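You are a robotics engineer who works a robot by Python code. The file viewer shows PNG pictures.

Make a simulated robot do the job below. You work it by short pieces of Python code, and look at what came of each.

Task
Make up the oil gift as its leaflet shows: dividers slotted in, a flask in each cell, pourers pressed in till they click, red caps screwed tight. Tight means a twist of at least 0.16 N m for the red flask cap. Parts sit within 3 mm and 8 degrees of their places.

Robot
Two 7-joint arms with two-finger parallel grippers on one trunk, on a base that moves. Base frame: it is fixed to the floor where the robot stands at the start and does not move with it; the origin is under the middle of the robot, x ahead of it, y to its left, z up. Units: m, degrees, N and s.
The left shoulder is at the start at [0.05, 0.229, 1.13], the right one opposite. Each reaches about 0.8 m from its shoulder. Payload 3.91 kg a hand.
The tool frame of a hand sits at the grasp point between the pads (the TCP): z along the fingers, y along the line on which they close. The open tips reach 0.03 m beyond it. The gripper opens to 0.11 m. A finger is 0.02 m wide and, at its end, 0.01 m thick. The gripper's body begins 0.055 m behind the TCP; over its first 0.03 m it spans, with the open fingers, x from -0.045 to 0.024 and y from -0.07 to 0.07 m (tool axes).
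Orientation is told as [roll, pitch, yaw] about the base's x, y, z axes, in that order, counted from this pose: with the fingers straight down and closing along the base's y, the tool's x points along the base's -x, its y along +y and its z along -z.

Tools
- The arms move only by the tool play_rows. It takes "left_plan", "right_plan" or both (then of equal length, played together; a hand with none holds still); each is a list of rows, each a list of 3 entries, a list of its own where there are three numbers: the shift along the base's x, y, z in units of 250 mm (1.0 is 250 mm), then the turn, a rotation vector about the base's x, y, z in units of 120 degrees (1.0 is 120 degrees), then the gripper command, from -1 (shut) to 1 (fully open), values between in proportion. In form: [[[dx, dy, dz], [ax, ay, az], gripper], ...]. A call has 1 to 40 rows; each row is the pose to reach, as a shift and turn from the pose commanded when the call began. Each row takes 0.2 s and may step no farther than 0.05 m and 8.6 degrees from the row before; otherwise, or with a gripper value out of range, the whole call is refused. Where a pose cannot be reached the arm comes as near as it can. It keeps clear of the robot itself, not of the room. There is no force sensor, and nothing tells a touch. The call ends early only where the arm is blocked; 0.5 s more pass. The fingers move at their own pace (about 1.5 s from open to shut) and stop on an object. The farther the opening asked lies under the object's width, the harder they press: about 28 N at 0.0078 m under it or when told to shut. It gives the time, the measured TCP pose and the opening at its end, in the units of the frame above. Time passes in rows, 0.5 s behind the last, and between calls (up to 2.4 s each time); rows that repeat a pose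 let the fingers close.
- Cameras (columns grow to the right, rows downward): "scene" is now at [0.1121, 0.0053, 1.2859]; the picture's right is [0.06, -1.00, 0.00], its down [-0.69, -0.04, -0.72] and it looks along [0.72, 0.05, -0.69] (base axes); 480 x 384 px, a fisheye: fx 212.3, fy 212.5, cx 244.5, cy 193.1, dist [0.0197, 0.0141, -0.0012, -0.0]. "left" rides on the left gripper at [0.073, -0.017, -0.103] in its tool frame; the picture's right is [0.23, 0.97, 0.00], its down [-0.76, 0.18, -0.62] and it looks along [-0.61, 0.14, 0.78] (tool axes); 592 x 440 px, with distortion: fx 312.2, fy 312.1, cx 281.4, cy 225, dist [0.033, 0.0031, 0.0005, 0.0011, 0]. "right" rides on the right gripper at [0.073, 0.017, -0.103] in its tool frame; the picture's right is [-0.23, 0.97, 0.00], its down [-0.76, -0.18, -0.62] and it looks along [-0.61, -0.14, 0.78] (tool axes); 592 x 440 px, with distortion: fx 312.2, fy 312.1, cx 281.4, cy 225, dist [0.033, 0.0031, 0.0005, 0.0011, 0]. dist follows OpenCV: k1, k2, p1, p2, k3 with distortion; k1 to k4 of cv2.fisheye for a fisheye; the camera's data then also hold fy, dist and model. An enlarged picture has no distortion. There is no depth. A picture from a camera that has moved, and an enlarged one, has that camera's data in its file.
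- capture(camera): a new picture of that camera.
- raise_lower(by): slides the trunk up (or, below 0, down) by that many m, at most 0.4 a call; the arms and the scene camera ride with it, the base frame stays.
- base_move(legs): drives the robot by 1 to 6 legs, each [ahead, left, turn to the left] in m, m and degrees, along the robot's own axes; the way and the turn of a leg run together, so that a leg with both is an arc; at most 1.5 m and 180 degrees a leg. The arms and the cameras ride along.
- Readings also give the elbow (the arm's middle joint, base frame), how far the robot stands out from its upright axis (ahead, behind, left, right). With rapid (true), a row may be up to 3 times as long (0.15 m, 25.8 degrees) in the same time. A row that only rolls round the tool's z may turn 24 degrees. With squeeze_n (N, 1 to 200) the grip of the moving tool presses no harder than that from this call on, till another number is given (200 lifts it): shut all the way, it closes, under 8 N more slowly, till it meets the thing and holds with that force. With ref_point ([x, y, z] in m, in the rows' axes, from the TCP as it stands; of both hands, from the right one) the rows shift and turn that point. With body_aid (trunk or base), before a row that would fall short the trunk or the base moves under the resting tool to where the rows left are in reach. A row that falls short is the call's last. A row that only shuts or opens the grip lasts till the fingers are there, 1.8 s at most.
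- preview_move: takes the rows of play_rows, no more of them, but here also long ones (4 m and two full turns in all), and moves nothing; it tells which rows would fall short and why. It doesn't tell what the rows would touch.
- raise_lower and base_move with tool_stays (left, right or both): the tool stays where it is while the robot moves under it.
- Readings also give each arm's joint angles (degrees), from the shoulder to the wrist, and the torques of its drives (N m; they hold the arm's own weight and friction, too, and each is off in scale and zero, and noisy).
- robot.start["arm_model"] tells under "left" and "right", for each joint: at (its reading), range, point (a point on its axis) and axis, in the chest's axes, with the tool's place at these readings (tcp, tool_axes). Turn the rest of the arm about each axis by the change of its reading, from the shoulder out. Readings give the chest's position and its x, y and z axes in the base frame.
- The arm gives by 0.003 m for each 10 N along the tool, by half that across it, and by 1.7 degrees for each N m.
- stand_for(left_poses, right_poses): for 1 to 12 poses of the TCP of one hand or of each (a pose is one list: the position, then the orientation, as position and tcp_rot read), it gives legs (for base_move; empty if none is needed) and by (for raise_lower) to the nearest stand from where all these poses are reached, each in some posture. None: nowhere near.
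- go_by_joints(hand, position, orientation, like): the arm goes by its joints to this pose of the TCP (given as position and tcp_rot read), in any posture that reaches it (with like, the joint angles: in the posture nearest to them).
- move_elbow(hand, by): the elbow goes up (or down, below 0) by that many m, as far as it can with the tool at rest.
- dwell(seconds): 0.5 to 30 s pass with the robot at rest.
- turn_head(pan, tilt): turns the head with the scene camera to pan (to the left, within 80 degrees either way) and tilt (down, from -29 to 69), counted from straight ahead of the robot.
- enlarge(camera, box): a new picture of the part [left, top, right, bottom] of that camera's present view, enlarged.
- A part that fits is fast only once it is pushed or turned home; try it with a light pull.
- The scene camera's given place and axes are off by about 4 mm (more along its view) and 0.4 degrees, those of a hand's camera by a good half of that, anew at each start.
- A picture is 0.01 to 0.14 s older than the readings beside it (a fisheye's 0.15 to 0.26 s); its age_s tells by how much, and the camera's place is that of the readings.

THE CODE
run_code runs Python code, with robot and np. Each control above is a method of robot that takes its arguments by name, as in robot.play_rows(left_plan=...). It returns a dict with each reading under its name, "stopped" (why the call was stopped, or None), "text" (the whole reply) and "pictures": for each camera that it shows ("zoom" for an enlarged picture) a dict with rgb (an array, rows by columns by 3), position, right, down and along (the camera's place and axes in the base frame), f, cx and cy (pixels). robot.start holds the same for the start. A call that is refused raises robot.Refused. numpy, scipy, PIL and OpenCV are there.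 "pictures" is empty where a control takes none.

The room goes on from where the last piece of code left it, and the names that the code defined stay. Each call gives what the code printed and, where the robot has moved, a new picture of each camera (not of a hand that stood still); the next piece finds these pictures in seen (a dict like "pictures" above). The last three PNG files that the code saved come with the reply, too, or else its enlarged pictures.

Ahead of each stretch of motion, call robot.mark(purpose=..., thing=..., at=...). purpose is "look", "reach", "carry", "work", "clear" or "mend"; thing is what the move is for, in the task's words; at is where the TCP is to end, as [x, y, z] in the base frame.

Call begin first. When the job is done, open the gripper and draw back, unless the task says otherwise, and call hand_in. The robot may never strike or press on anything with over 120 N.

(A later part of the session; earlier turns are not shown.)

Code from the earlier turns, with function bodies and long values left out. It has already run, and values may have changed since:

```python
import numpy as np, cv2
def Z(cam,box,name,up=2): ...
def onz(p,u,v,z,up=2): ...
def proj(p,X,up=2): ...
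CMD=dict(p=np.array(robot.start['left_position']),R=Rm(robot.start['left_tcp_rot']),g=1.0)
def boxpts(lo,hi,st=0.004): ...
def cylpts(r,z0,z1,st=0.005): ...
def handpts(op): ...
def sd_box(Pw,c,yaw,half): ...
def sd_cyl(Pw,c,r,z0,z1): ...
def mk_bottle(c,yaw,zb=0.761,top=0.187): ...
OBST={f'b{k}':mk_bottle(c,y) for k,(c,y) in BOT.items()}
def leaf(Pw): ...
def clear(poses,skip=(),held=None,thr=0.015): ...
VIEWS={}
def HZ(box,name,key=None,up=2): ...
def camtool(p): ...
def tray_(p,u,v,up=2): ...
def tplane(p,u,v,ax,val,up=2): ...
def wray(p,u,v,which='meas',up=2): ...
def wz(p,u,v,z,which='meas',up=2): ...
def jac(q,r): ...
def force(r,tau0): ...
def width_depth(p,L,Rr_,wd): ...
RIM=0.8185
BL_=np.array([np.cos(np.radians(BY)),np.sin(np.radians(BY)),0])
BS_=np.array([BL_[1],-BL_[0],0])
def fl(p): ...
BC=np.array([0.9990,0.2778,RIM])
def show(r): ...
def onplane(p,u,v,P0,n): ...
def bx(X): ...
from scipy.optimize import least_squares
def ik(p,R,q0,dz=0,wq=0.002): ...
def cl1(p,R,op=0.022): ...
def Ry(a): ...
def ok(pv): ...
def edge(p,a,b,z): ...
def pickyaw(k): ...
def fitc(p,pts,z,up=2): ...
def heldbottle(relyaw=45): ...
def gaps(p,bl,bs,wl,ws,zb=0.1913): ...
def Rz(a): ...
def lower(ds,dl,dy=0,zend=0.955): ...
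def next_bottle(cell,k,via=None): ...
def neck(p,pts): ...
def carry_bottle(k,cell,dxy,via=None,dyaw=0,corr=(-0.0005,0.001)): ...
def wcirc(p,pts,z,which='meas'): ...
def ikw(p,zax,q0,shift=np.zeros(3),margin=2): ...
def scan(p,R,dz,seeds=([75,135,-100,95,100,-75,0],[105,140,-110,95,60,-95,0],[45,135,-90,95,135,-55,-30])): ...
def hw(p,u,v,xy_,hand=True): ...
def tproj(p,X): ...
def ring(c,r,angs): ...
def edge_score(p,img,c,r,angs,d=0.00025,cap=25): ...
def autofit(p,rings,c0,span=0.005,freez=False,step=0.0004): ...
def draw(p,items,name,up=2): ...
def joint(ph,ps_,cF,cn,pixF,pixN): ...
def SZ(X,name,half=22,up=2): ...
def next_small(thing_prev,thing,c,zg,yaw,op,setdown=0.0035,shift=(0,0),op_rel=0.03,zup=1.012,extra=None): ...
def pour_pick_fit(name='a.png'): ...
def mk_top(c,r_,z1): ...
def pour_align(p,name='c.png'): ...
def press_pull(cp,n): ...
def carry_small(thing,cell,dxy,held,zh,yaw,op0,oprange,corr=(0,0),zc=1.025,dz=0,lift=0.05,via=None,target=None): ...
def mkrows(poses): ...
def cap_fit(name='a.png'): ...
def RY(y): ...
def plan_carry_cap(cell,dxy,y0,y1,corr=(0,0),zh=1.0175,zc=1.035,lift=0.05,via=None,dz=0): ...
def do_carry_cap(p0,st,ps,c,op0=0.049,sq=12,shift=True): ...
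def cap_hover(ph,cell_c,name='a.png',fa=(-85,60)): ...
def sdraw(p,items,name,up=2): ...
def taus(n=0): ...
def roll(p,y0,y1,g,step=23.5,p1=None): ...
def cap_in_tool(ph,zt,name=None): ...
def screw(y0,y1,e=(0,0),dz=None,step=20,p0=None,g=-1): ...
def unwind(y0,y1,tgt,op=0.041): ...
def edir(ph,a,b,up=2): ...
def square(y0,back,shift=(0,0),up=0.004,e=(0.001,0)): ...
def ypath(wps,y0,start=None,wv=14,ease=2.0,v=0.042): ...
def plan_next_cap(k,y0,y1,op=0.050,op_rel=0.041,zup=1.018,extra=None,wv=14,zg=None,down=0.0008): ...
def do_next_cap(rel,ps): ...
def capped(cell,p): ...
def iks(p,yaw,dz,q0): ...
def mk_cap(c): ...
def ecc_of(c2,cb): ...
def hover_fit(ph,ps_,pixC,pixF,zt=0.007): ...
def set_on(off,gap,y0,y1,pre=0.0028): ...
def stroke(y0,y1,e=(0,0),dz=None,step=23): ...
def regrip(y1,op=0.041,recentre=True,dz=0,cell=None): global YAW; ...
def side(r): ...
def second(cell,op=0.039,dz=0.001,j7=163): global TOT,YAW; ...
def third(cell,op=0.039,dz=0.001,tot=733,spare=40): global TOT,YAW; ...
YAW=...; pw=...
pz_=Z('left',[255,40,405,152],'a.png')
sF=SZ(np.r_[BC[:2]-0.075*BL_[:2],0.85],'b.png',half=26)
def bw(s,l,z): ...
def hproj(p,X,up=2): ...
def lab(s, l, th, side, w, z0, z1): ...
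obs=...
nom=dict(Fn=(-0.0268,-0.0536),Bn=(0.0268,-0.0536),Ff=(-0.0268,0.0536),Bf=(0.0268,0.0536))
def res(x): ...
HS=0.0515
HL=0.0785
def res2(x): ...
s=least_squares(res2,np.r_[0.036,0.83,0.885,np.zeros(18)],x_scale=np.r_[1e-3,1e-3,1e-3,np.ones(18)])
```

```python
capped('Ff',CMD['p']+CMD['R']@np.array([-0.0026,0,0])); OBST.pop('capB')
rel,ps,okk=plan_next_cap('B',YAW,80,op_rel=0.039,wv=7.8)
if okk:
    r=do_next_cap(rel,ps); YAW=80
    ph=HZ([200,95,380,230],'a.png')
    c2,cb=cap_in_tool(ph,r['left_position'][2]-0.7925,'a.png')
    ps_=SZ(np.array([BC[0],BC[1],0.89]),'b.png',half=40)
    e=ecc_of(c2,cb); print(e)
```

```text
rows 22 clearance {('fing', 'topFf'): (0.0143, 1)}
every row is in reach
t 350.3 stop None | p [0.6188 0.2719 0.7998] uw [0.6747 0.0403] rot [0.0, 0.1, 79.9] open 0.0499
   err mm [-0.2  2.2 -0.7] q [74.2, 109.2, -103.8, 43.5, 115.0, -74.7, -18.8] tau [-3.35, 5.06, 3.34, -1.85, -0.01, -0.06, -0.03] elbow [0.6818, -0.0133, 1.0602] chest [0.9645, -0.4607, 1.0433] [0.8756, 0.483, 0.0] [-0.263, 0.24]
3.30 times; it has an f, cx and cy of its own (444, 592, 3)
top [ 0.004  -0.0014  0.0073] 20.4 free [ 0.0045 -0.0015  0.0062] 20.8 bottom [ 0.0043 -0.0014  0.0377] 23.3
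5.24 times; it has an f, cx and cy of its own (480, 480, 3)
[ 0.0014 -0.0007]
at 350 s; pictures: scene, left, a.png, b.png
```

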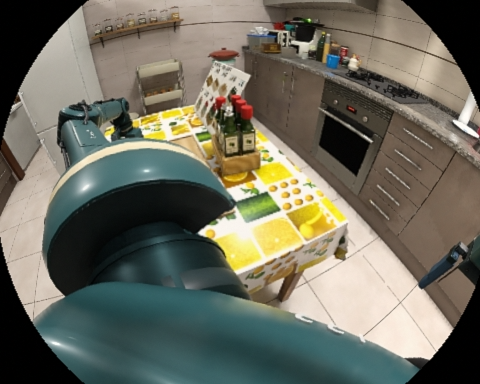

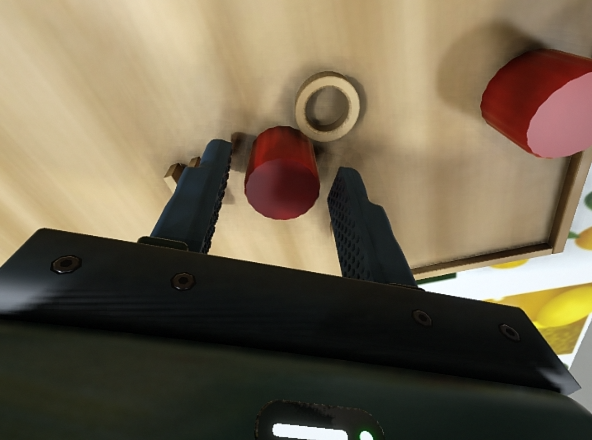

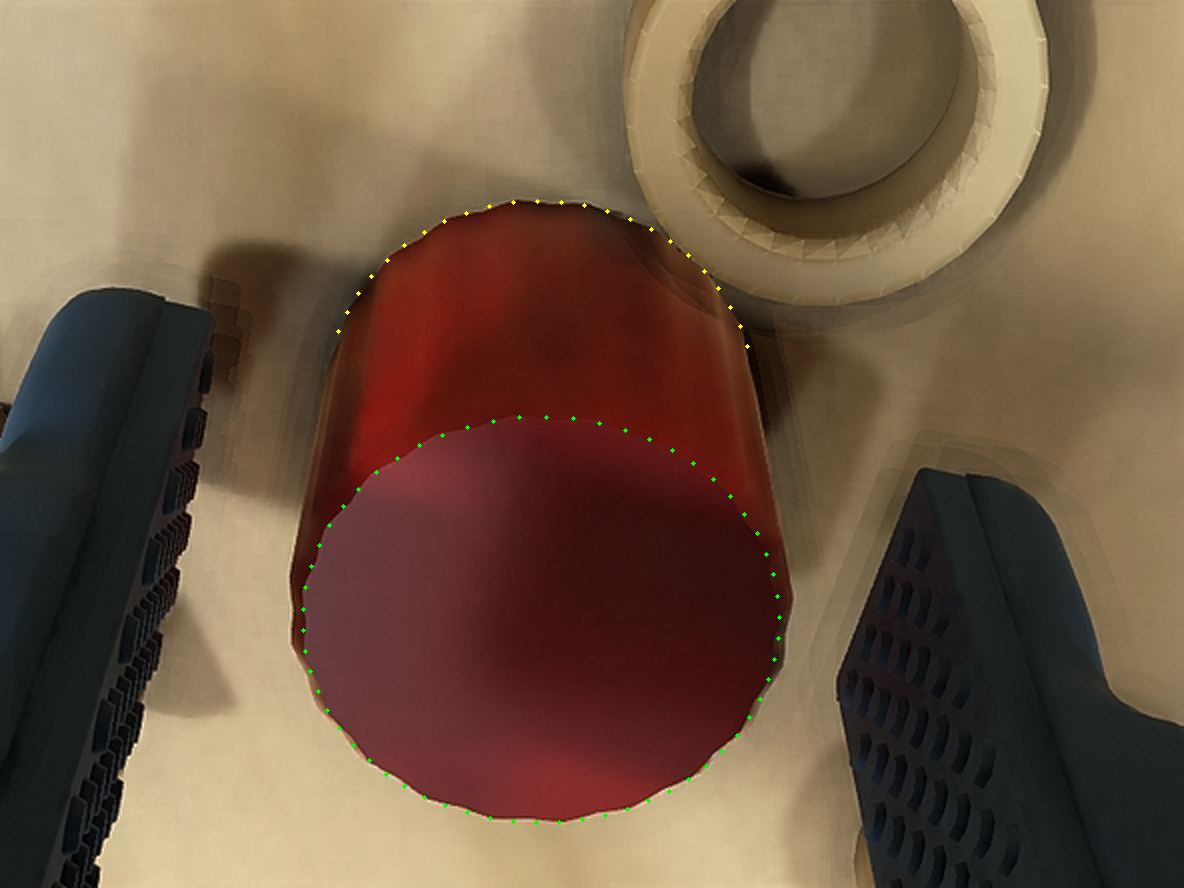

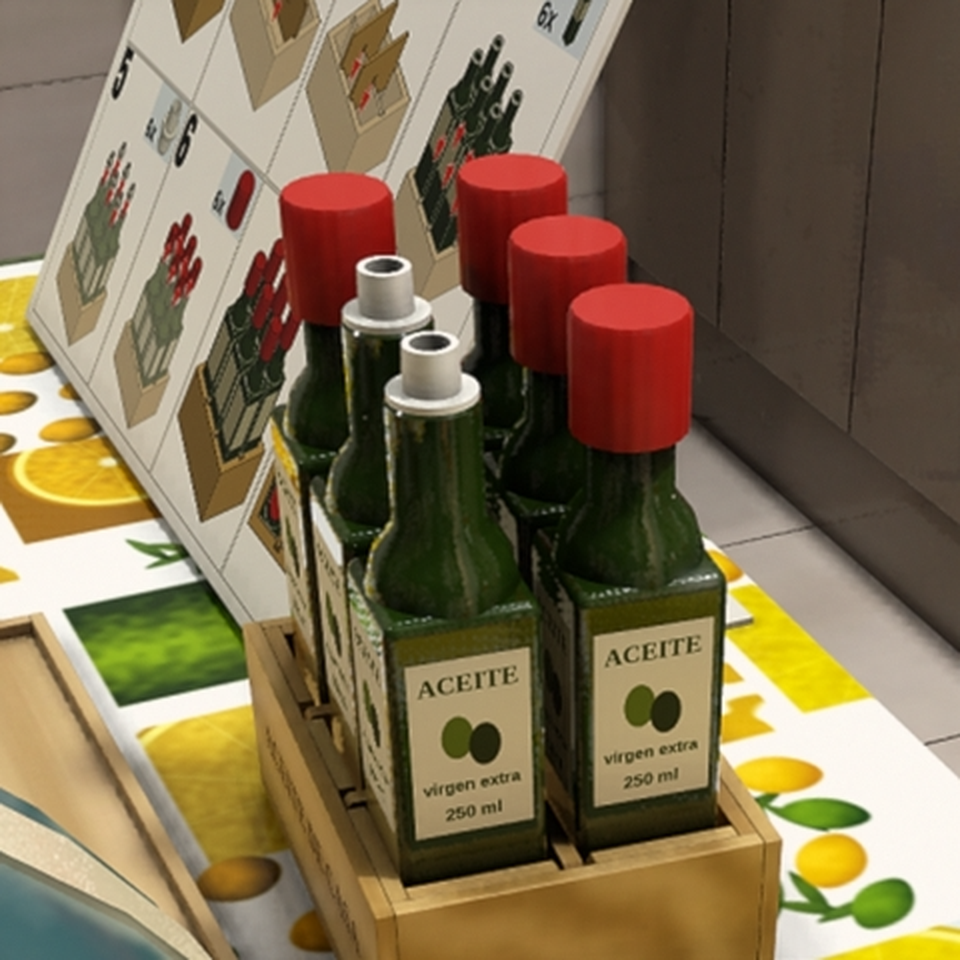

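```python
p0,st,ps,c,okk=plan_carry_cap('Fm',e,80,203,corr=(-0.0008,-0.001),zc=1.033)
if okk:
    r=do_carry_cap(p0,st,ps,c,op0=0.05,sq=22); YAW=203
    ph=HZ([200,95,380,230],'a.png')
    ps_=SZ(np.array([c[0],c[1],0.975]),'b.png',half=22)
```

```text
rows 21 clearance {('held', 'topFm'): (0.0114, 21)}
every row is in reach
t 351.4 stop None | p [0.6182 0.2688 0.8009] uw [0.6731 0.0376] rot [0.1, 0.0, 79.9] open 0.0319
   err mm [-1.2  0.6  0.4] q [73.8, 110.1, -103.2, 44.9, 114.6, -74.6, -18.2] tau [-3.27, 5.08, 3.26, -1.89, 0.03, -0.02, -0.04] elbow [0.6806, -0.0163, 1.0646] chest [0.9645, -0.4607, 1.0433] [0.8756, 0.483, 0.0] [-0.263, 0.24]
t 355.7 stop None | p [0.9711 0.2767 1.0191] uw [ 1.0068 -0.0774] rot [0.1, 0.0, -157.1] open 0.0323
   err mm [0.6 2.6 1.6] q [-11.2, 117.1, 2.3, 61.7, 118.2, -94.2, 150.0] tau [6.02, 13.36, 3.97, -1.98, -0.01, 0.02, -0.12] elbow [0.8059, 0.0279, 1.177] chest [0.964, -0.4617, 1.0424] [0.8756, 0.4831, 0.0] [-0.263, 0.24]
3.30 times; it has an f, cx and cy of its own (444, 592, 3)
8.43 times; it has an f, cx and cy of its own (480, 480, 3)
at 356 s; pictures: scene, left, a.png, b.png
```

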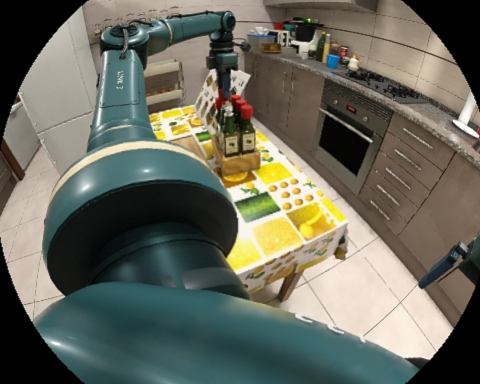

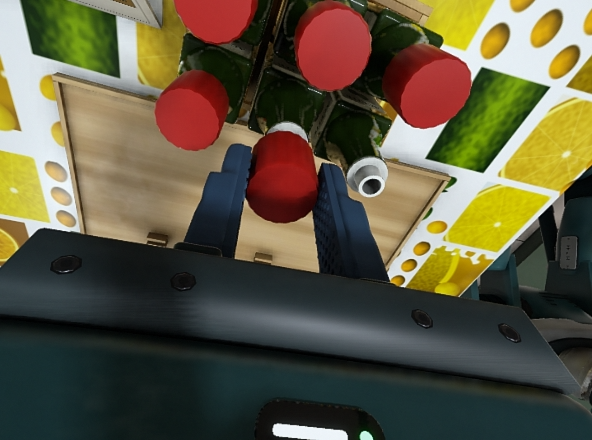

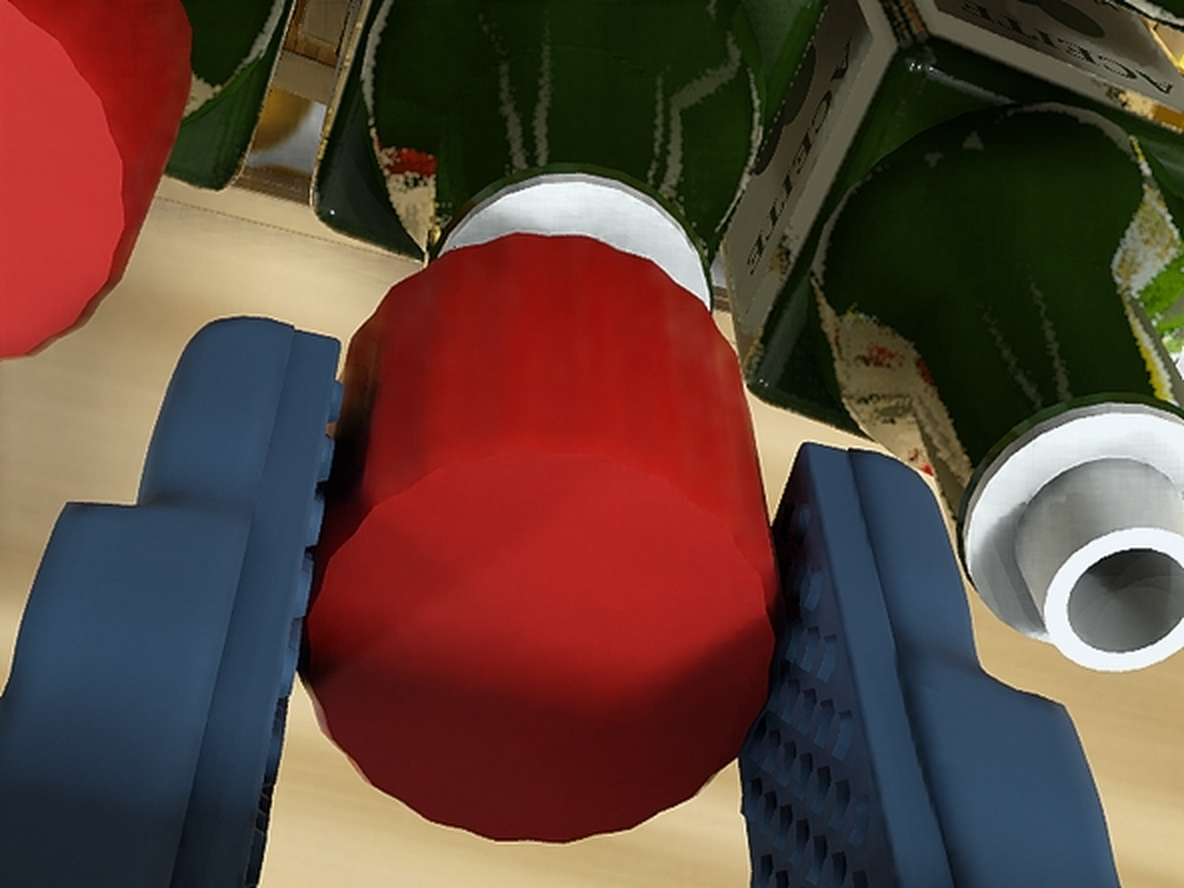

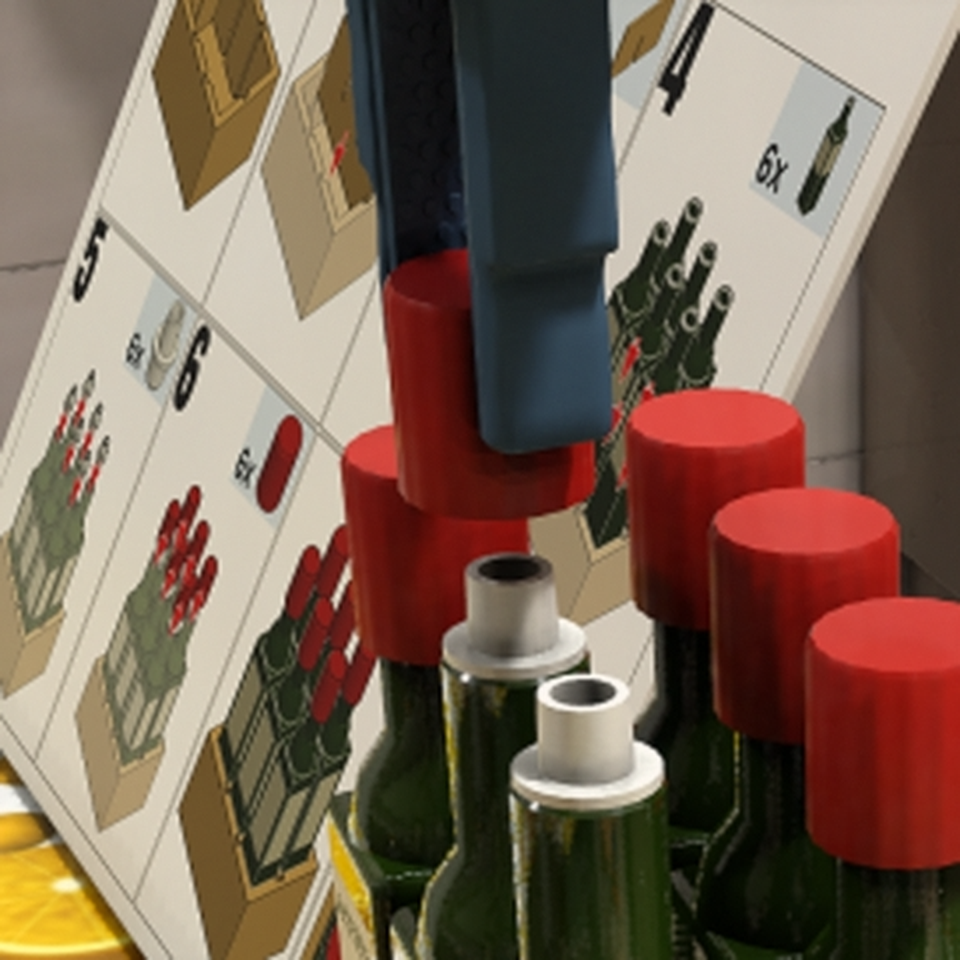

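```python
c2,cb,n=hover_fit(ph,ps_,(497,485),(514,642))
print('ecc',ecc_of(c2,cb), bx(CMD['p']+CMD['R']@np.r_[(n-cb)[:2],0]))
```

```text
top [ 0.002  -0.0011  0.007 ] 19.8 free [ 0.0019 -0.001   0.0072] 19.8 bottom [ 0.0015 -0.0008  0.0387] 25.0
flange [0.0005 0.0021 0.0661] 25.0 hand-cam offset mm [-1.   2.9 27.4]
neck in tool [0.0014 0.0018 0.0641] pixel residual [-2.4 -0.4] offset mm [-0.2  2.7 25.4] neck world [-0.0256  0.0046  0.955 ]
ecc [-0.0013 -0.0001] [-0.0282  0.0014  1.0175]
at 356 s; pictures: a.png, b.png
```

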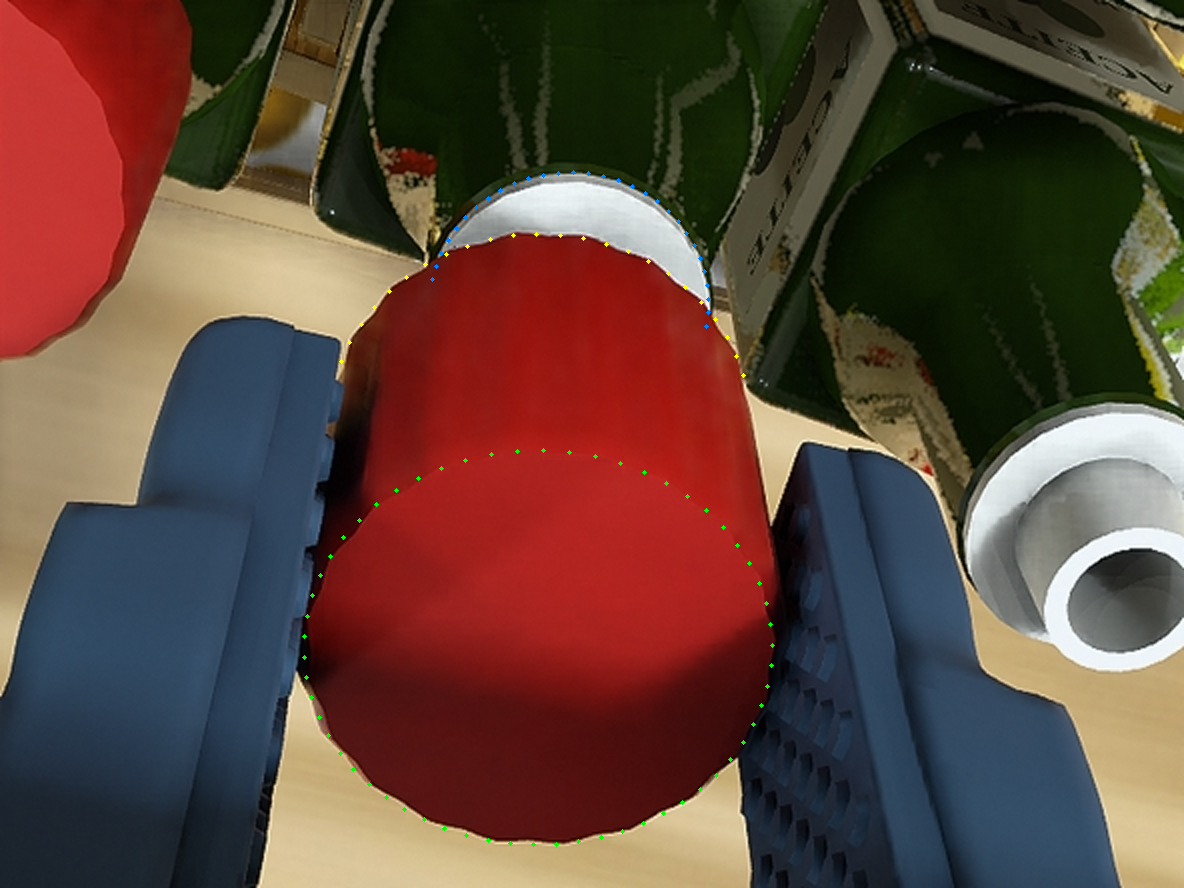

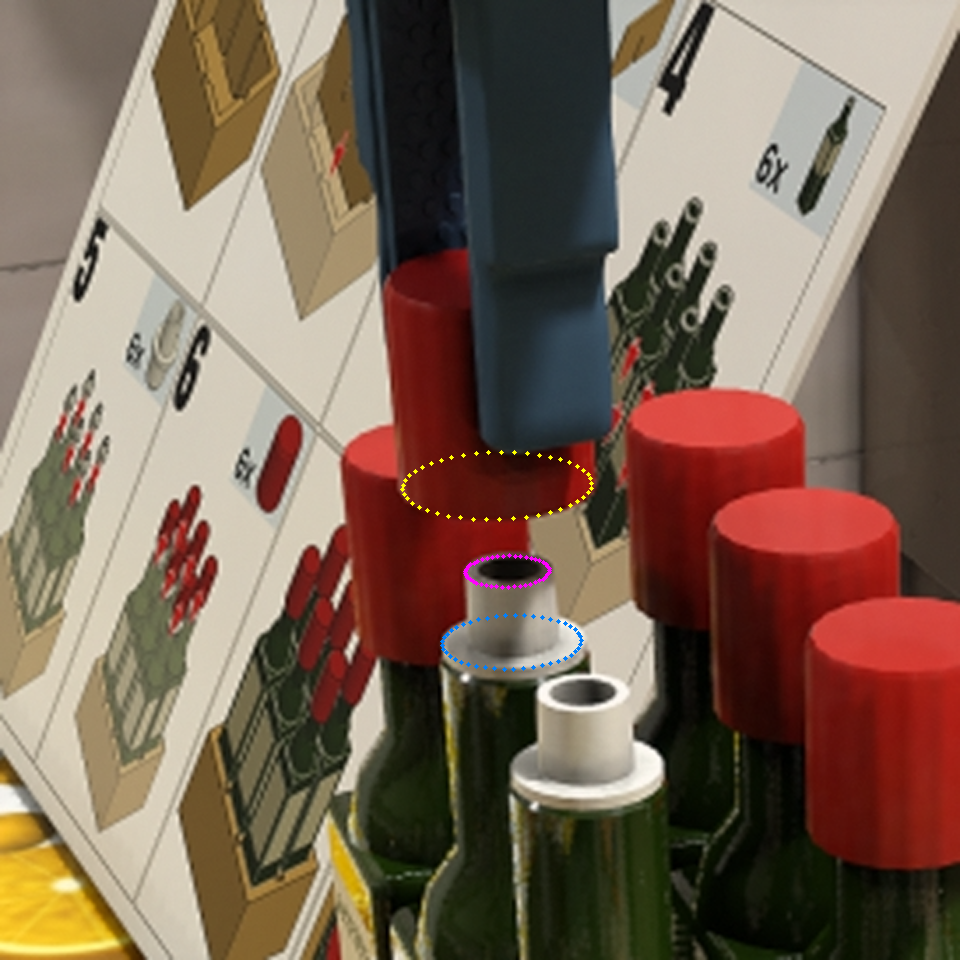

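```python
r,f,zc_=set_on((0.0001,0.0026),0.0246,203,215); YAW=215; TOT=0
ps0=SZ(np.array([c[0],c[1],0.94]),'c.png',half=28)
if not r['stopped'] and -11<f[2]<-1.5:
    y1=YAW-(r['left_joint angles'][6]+166)
    r2=stroke(YAW,y1,e=(-0.001,0),dz=-0.001)
    if r2: TOT+=YAW-y1; YAW=y1; print('side',side(r2).round(1))
print('YAW',YAW,TOT)
ph=HZ([200,95,380,230],'a.png')
ps_=SZ(np.array([c[0],c[1],0.94]),'b.png',half=28)
```

```text
t 357.7 stop None | p [0.9721 0.2723 0.9845] uw [ 1.0062 -0.0819] rot [-0.1, 0.4, -144.9] open 0.0323
   err mm [0.5 0.5 4.5] q [-8.3, 114.4, -1.8, 67.2, 116.4, -89.6, 164.8] tau [2.79, 9.47, 1.81, -0.7, 0.15, -0.21, -0.07] elbow [0.7948, 0.0311, 1.1649] chest [0.964, -0.4616, 1.0414] [0.8756, 0.483, 0.0005] [-0.263, 0.24]
expected contact z 0.9828 force [-0.  -1.3 -9.4]
7.16 times; it has an f, cx and cy of its own (480, 480, 3)
t 361.5 stop None | p [0.9714 0.2713 0.982 ] uw [ 1.0052 -0.0826] rot [0.2, 0.5, -115.8] open 0.0323
   err mm [ 0.1 -0.8  3. ] q [-12.9, 103.2, 19.5, 67.6, 99.7, -100.1, -162.5] tau [3.6, 11.47, 2.88, 0.04, 0.11, -0.38, -0.13] elbow [0.7814, 0.0412, 1.1129] chest [0.964, -0.4613, 1.0412] [0.8756, 0.4831, 0.0003] [-0.263, 0.24]
side [-1.  -1.7]
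YAW -115.80000000000001 330.8
3.30 times; it has an f, cx and cy of its own (444, 592, 3)
7.16 times; it has an f, cx and cy of its own (480, 480, 3)
at 361 s; pictures: scene, left, c.png, a.png, b.png
```

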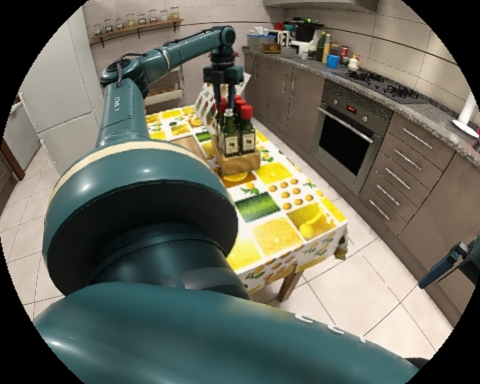

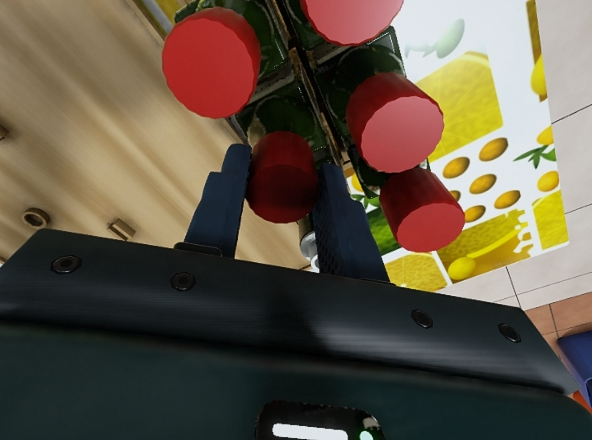

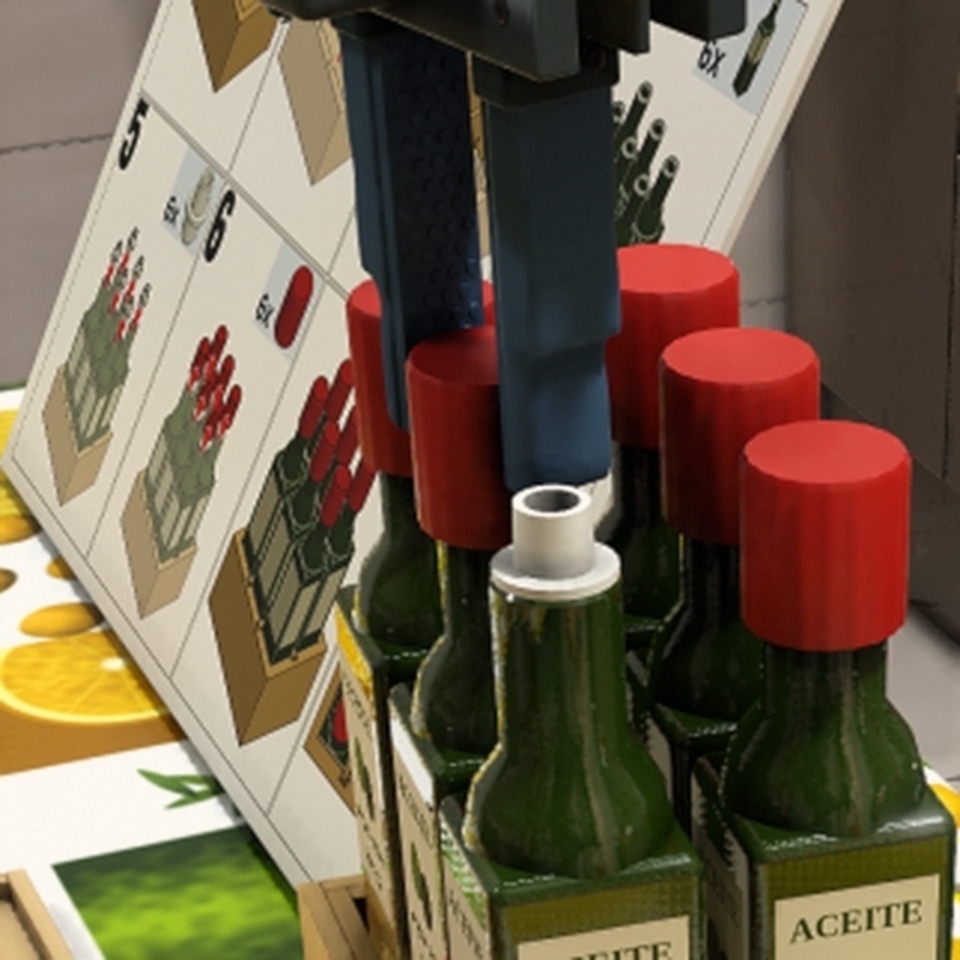

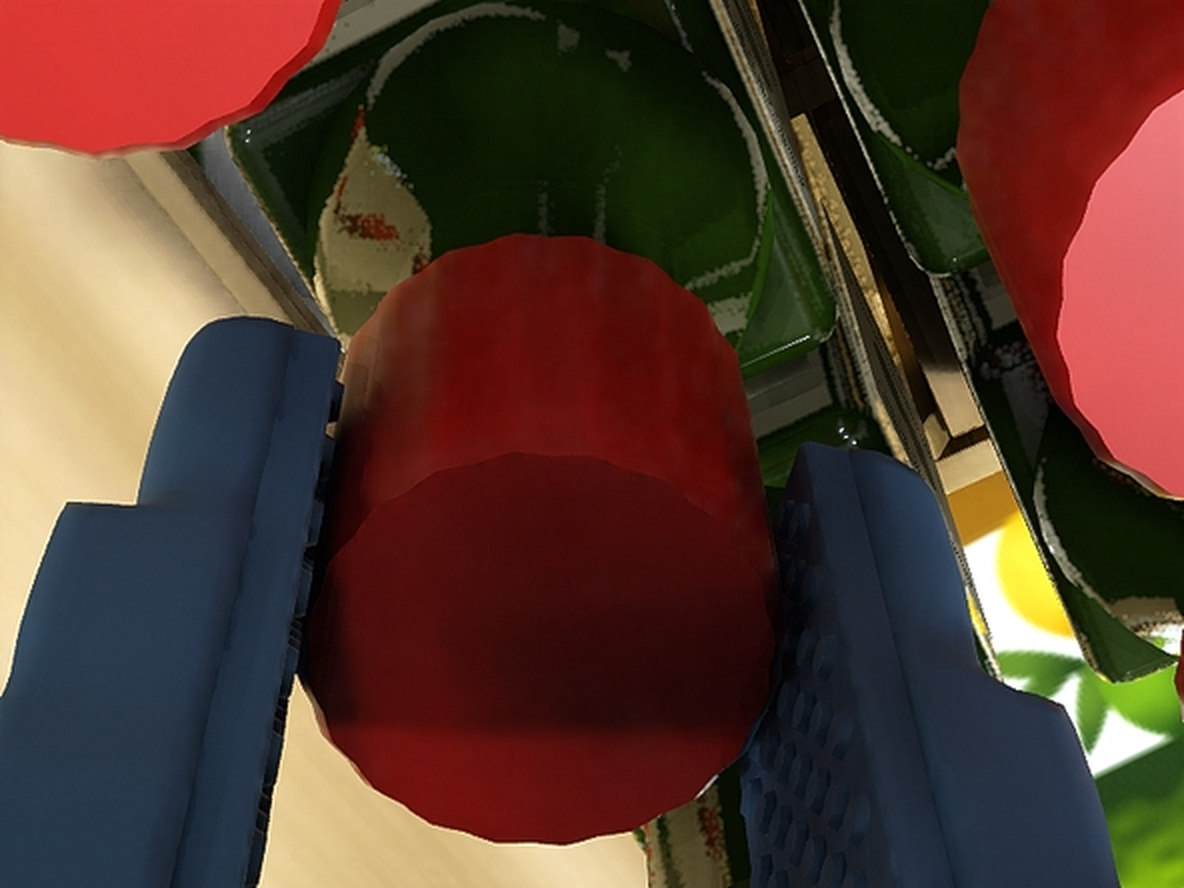

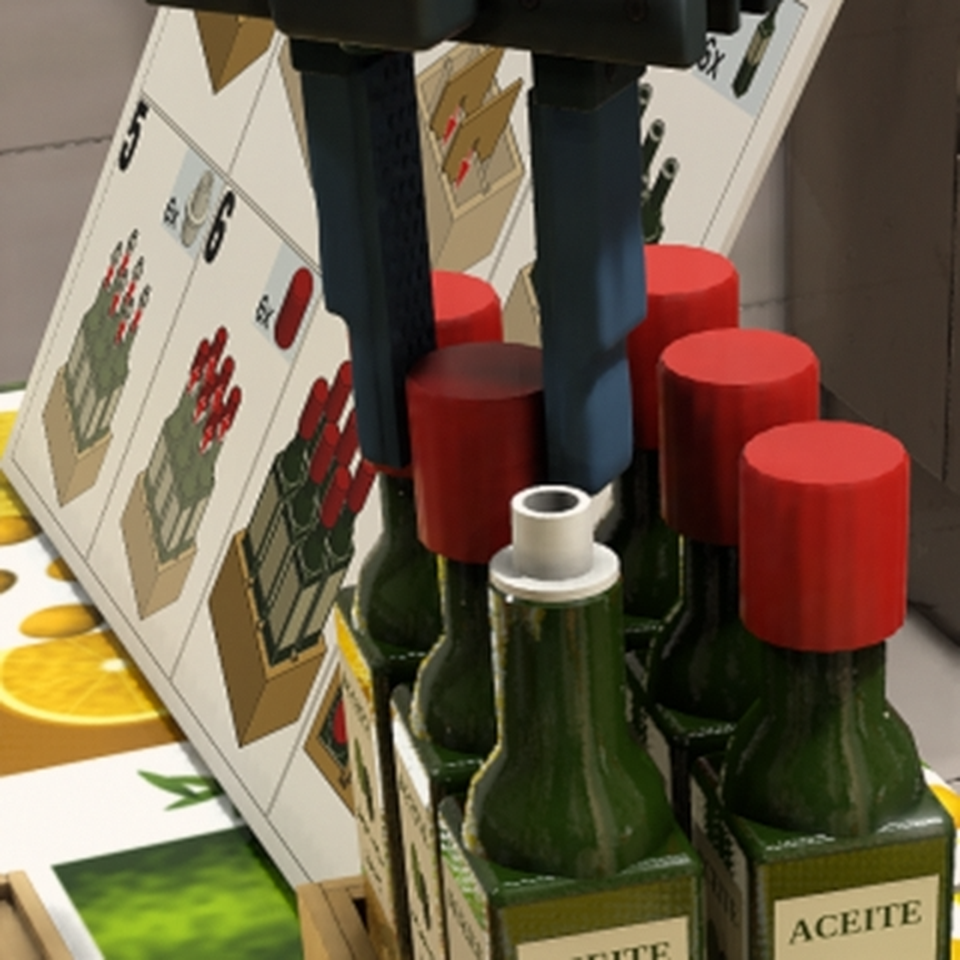

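```python
r2=second('Fm',dz=0.003,j7=165)
ph=HZ([200,95,380,230],'a.png')
ps_=SZ(np.array([c[0],c[1],0.94]),'b.png',half=28)
```

```text
rows 17 clearance {('fing', 'topBm'): (0.0044, 3)}
t 366.0 stop None | p [0.9714 0.2715 0.982 ] uw [ 1.0053 -0.0824] rot [0.1, -0.2, -148.0] open 0.0316
   err mm [ 0.1 -0.6 -0. ] q [-8.6, 114.7, -2.5, 67.1, 117.1, -89.4, 161.3] tau [5.1, 13.51, 4.61, -2.35, 0.08, -0.03, -0.05] elbow [0.794, 0.0323, 1.1691] chest [0.964, -0.4604, 1.0432] [0.8756, 0.483, 0.0] [-0.263, 0.24]
3.30 times; it has an f, cx and cy of its own (444, 592, 3)
top [ 0.005  -0.0015  0.005 ] 19.3 free [ 0.0032 -0.0009  0.0073] 22.2 bottom [ 0.0029 -0.0008  0.0388] 24.1
ecc [ 0.     -0.0001]
t 369.7 stop None | p [0.9729 0.2721 0.9793] uw [ 1.0069 -0.0823] rot [-0.2, 0.1, -115.6] open 0.0315
   err mm [1.6 0.  0. ] q [-13.6, 103.5, 19.5, 67.5, 100.0, -100.0, -162.3] tau [5.1, 14.57, 5.02, -0.37, 0.37, 0.17, -0.05] elbow [0.7861, 0.0419, 1.1158] chest [0.9639, -0.4604, 1.0428] [0.8756, 0.4831, 0.0001] [-0.263, 0.24]
side [ 2.  -0.5] YAW -115.60000000000002 TOT 658.1
3.30 times; it has an f, cx and cy of its own (444, 592, 3)
7.16 times; it has an f, cx and cy of its own (480, 480, 3)
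at 370 s; pictures: scene, c.png, a.png, b.png
```

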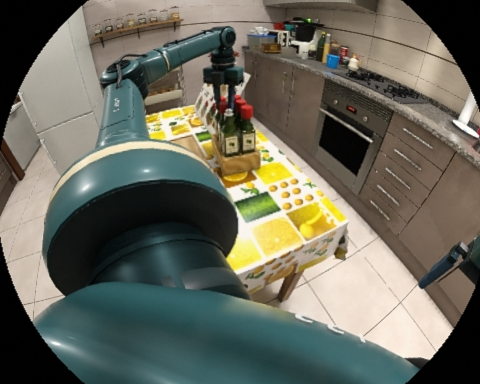

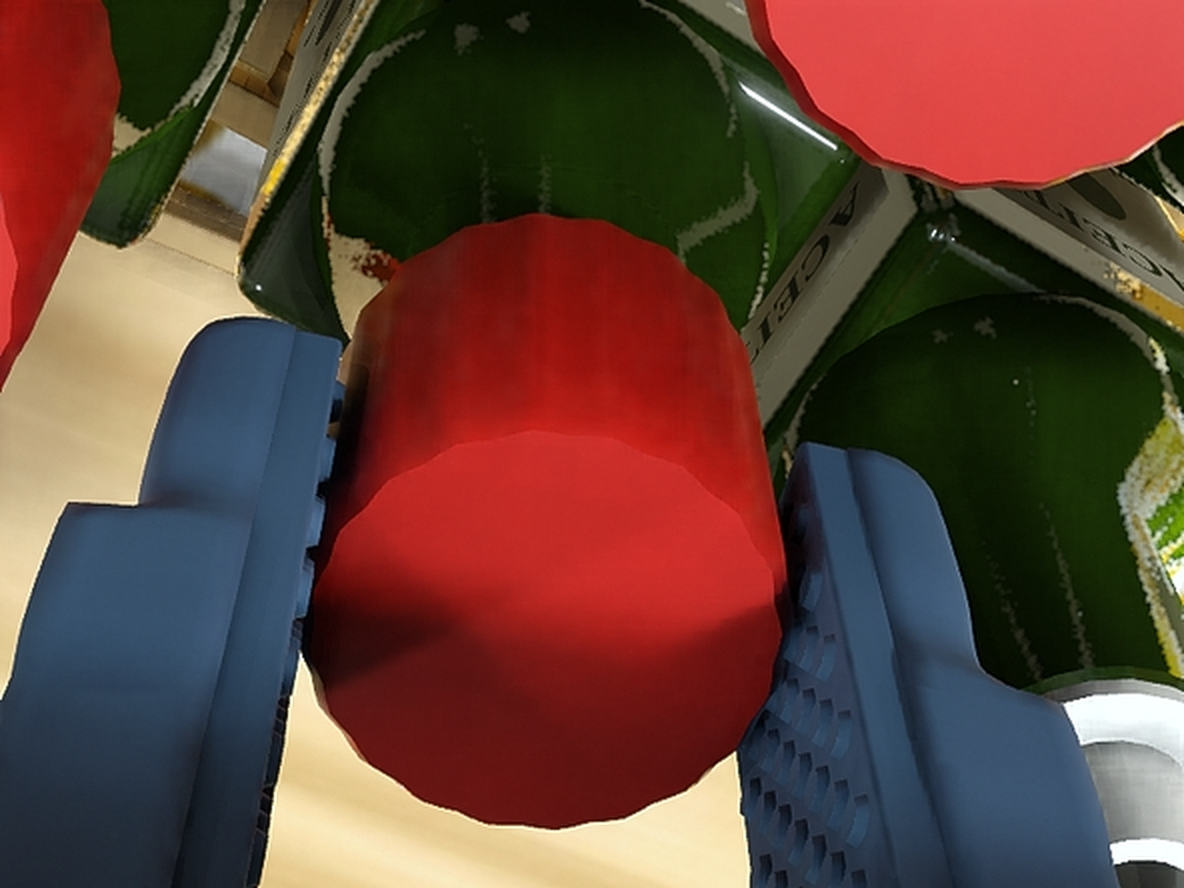

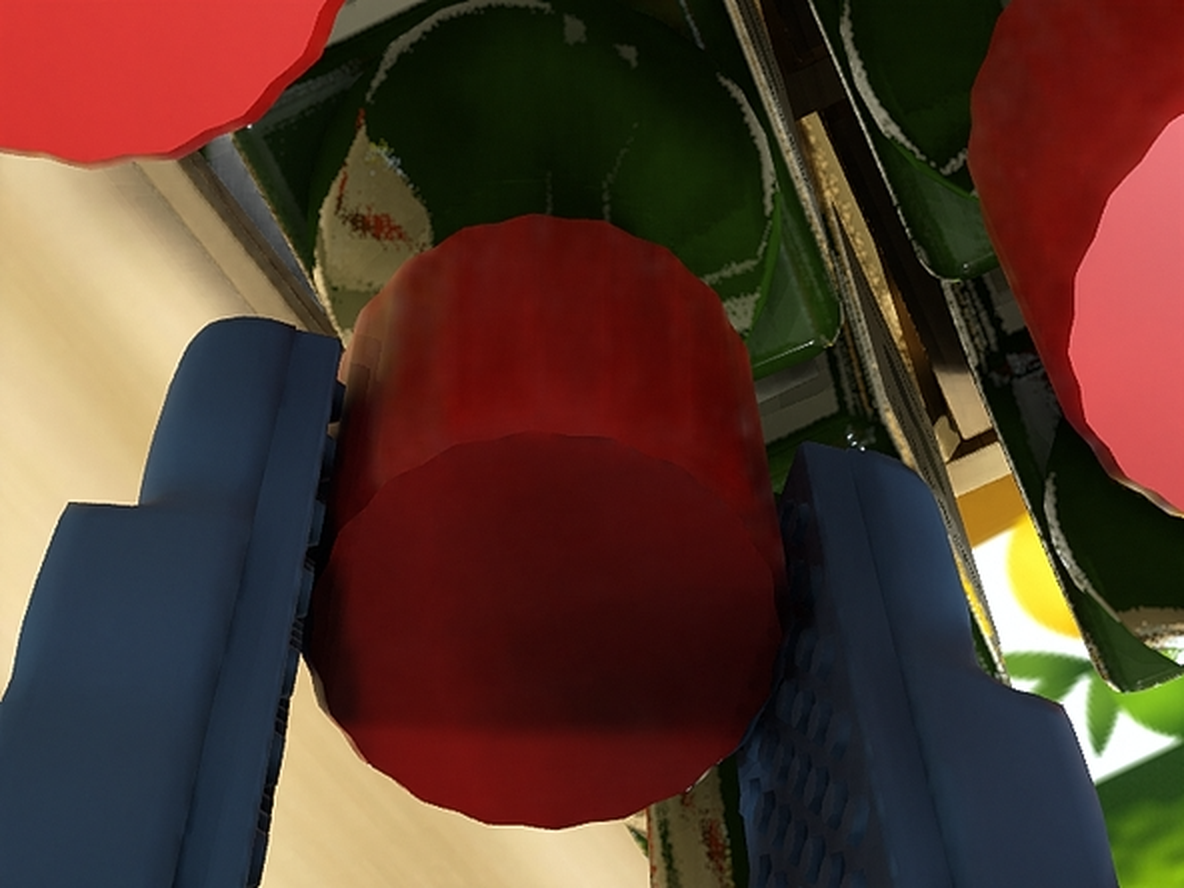

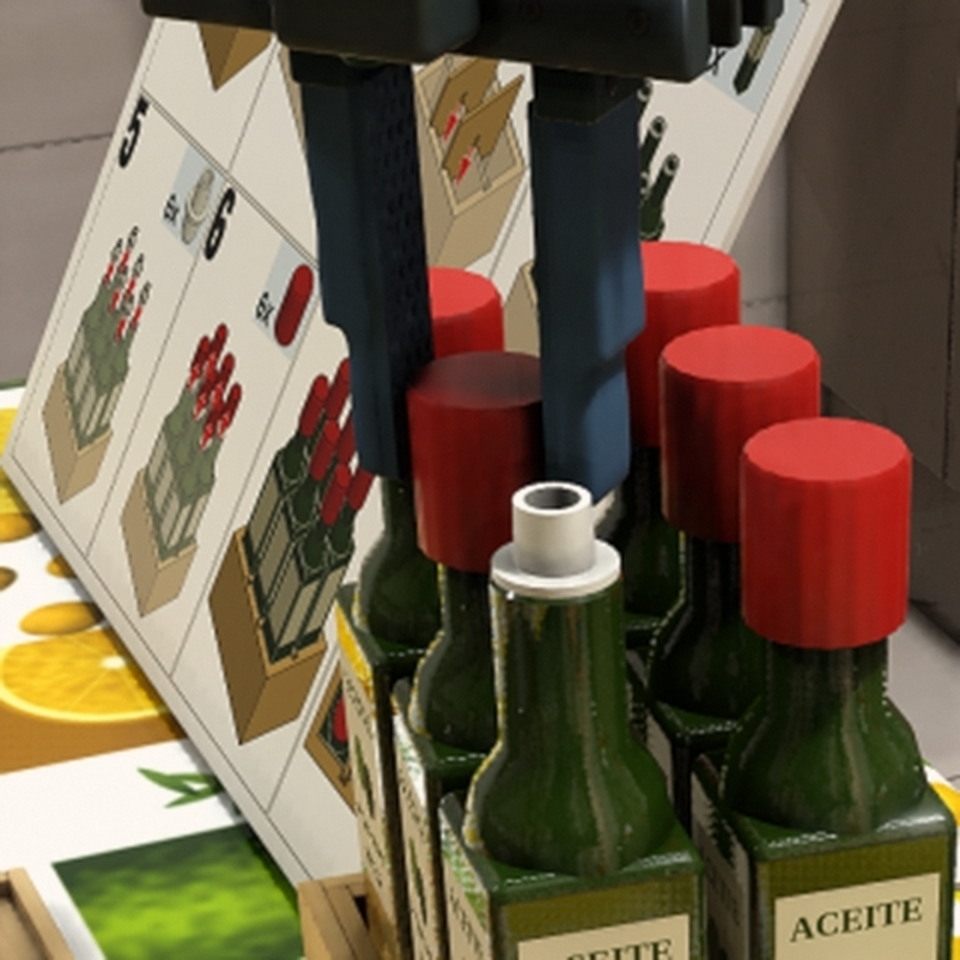

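```python
r2,e=third('Fm',dz=0.001,tot=731)
ph=HZ([200,95,380,230],'a.png')
pw=HZ([130,0,430,225],'b.png')
ps_=SZ(np.array([c[0],c[1],0.94]),'c.png',half=28)
```

```text
rows 8 clearance {('fing', 'topBm'): (0.0046, 3)}
t 372.5 stop None | p [0.9716 0.2721 0.9802] uw [ 1.0057 -0.0819] rot [0.0, -0.2, -6.1] open 0.0317
   err mm [ 0.3  0.  -0.1] q [-10.7, 104.7, 14.8, 67.7, 102.1, -98.8, -53.0] tau [4.86, 14.41, 4.85, -0.74, 0.07, -0.15, -0.09] elbow [0.7843, 0.0404, 1.1215] chest [0.964, -0.4604, 1.0428] [0.8756, 0.483, 0.0] [-0.263, 0.24]
3.30 times; it has an f, cx and cy of its own (444, 592, 3)
top [ 0.0041 -0.0018  0.005 ] 17.3 free [ 0.0019 -0.0008  0.0093] 23.4 bottom [ 0.0019 -0.0005  0.0408] 24.9
ecc [-0.0011  0.0001]
t 374.1 stop None | p [0.9724 0.2732 0.9807] uw [ 1.0068 -0.0811] rot [0.0, -0.2, -78.6] open 0.0318
   err mm [0.3 0.2 1. ] q [-13.5, 104.1, 18.6, 66.9, 101.0, -99.6, -125.7] tau [5.0, 14.68, 5.38, -0.42, 0.22, 0.35, -0.51] elbow [0.7872, 0.0426, 1.1187] chest [0.9637, -0.4606, 1.0428] [0.8756, 0.4831, 0.0003] [-0.263, 0.24]
side s,l 2.2 0.2 YAW -79.30000000000001 TOT 731.0 tau7 -0.51
3.30 times; it has an f, cx and cy of its own (444, 592, 3)
1.99 times; it has an f, cx and cy of its own (444, 592, 3)
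7.16 times; it has an f, cx and cy of its own (480, 480, 3)
at 374 s; pictures: scene, left, a.png, b.png, c.png
```

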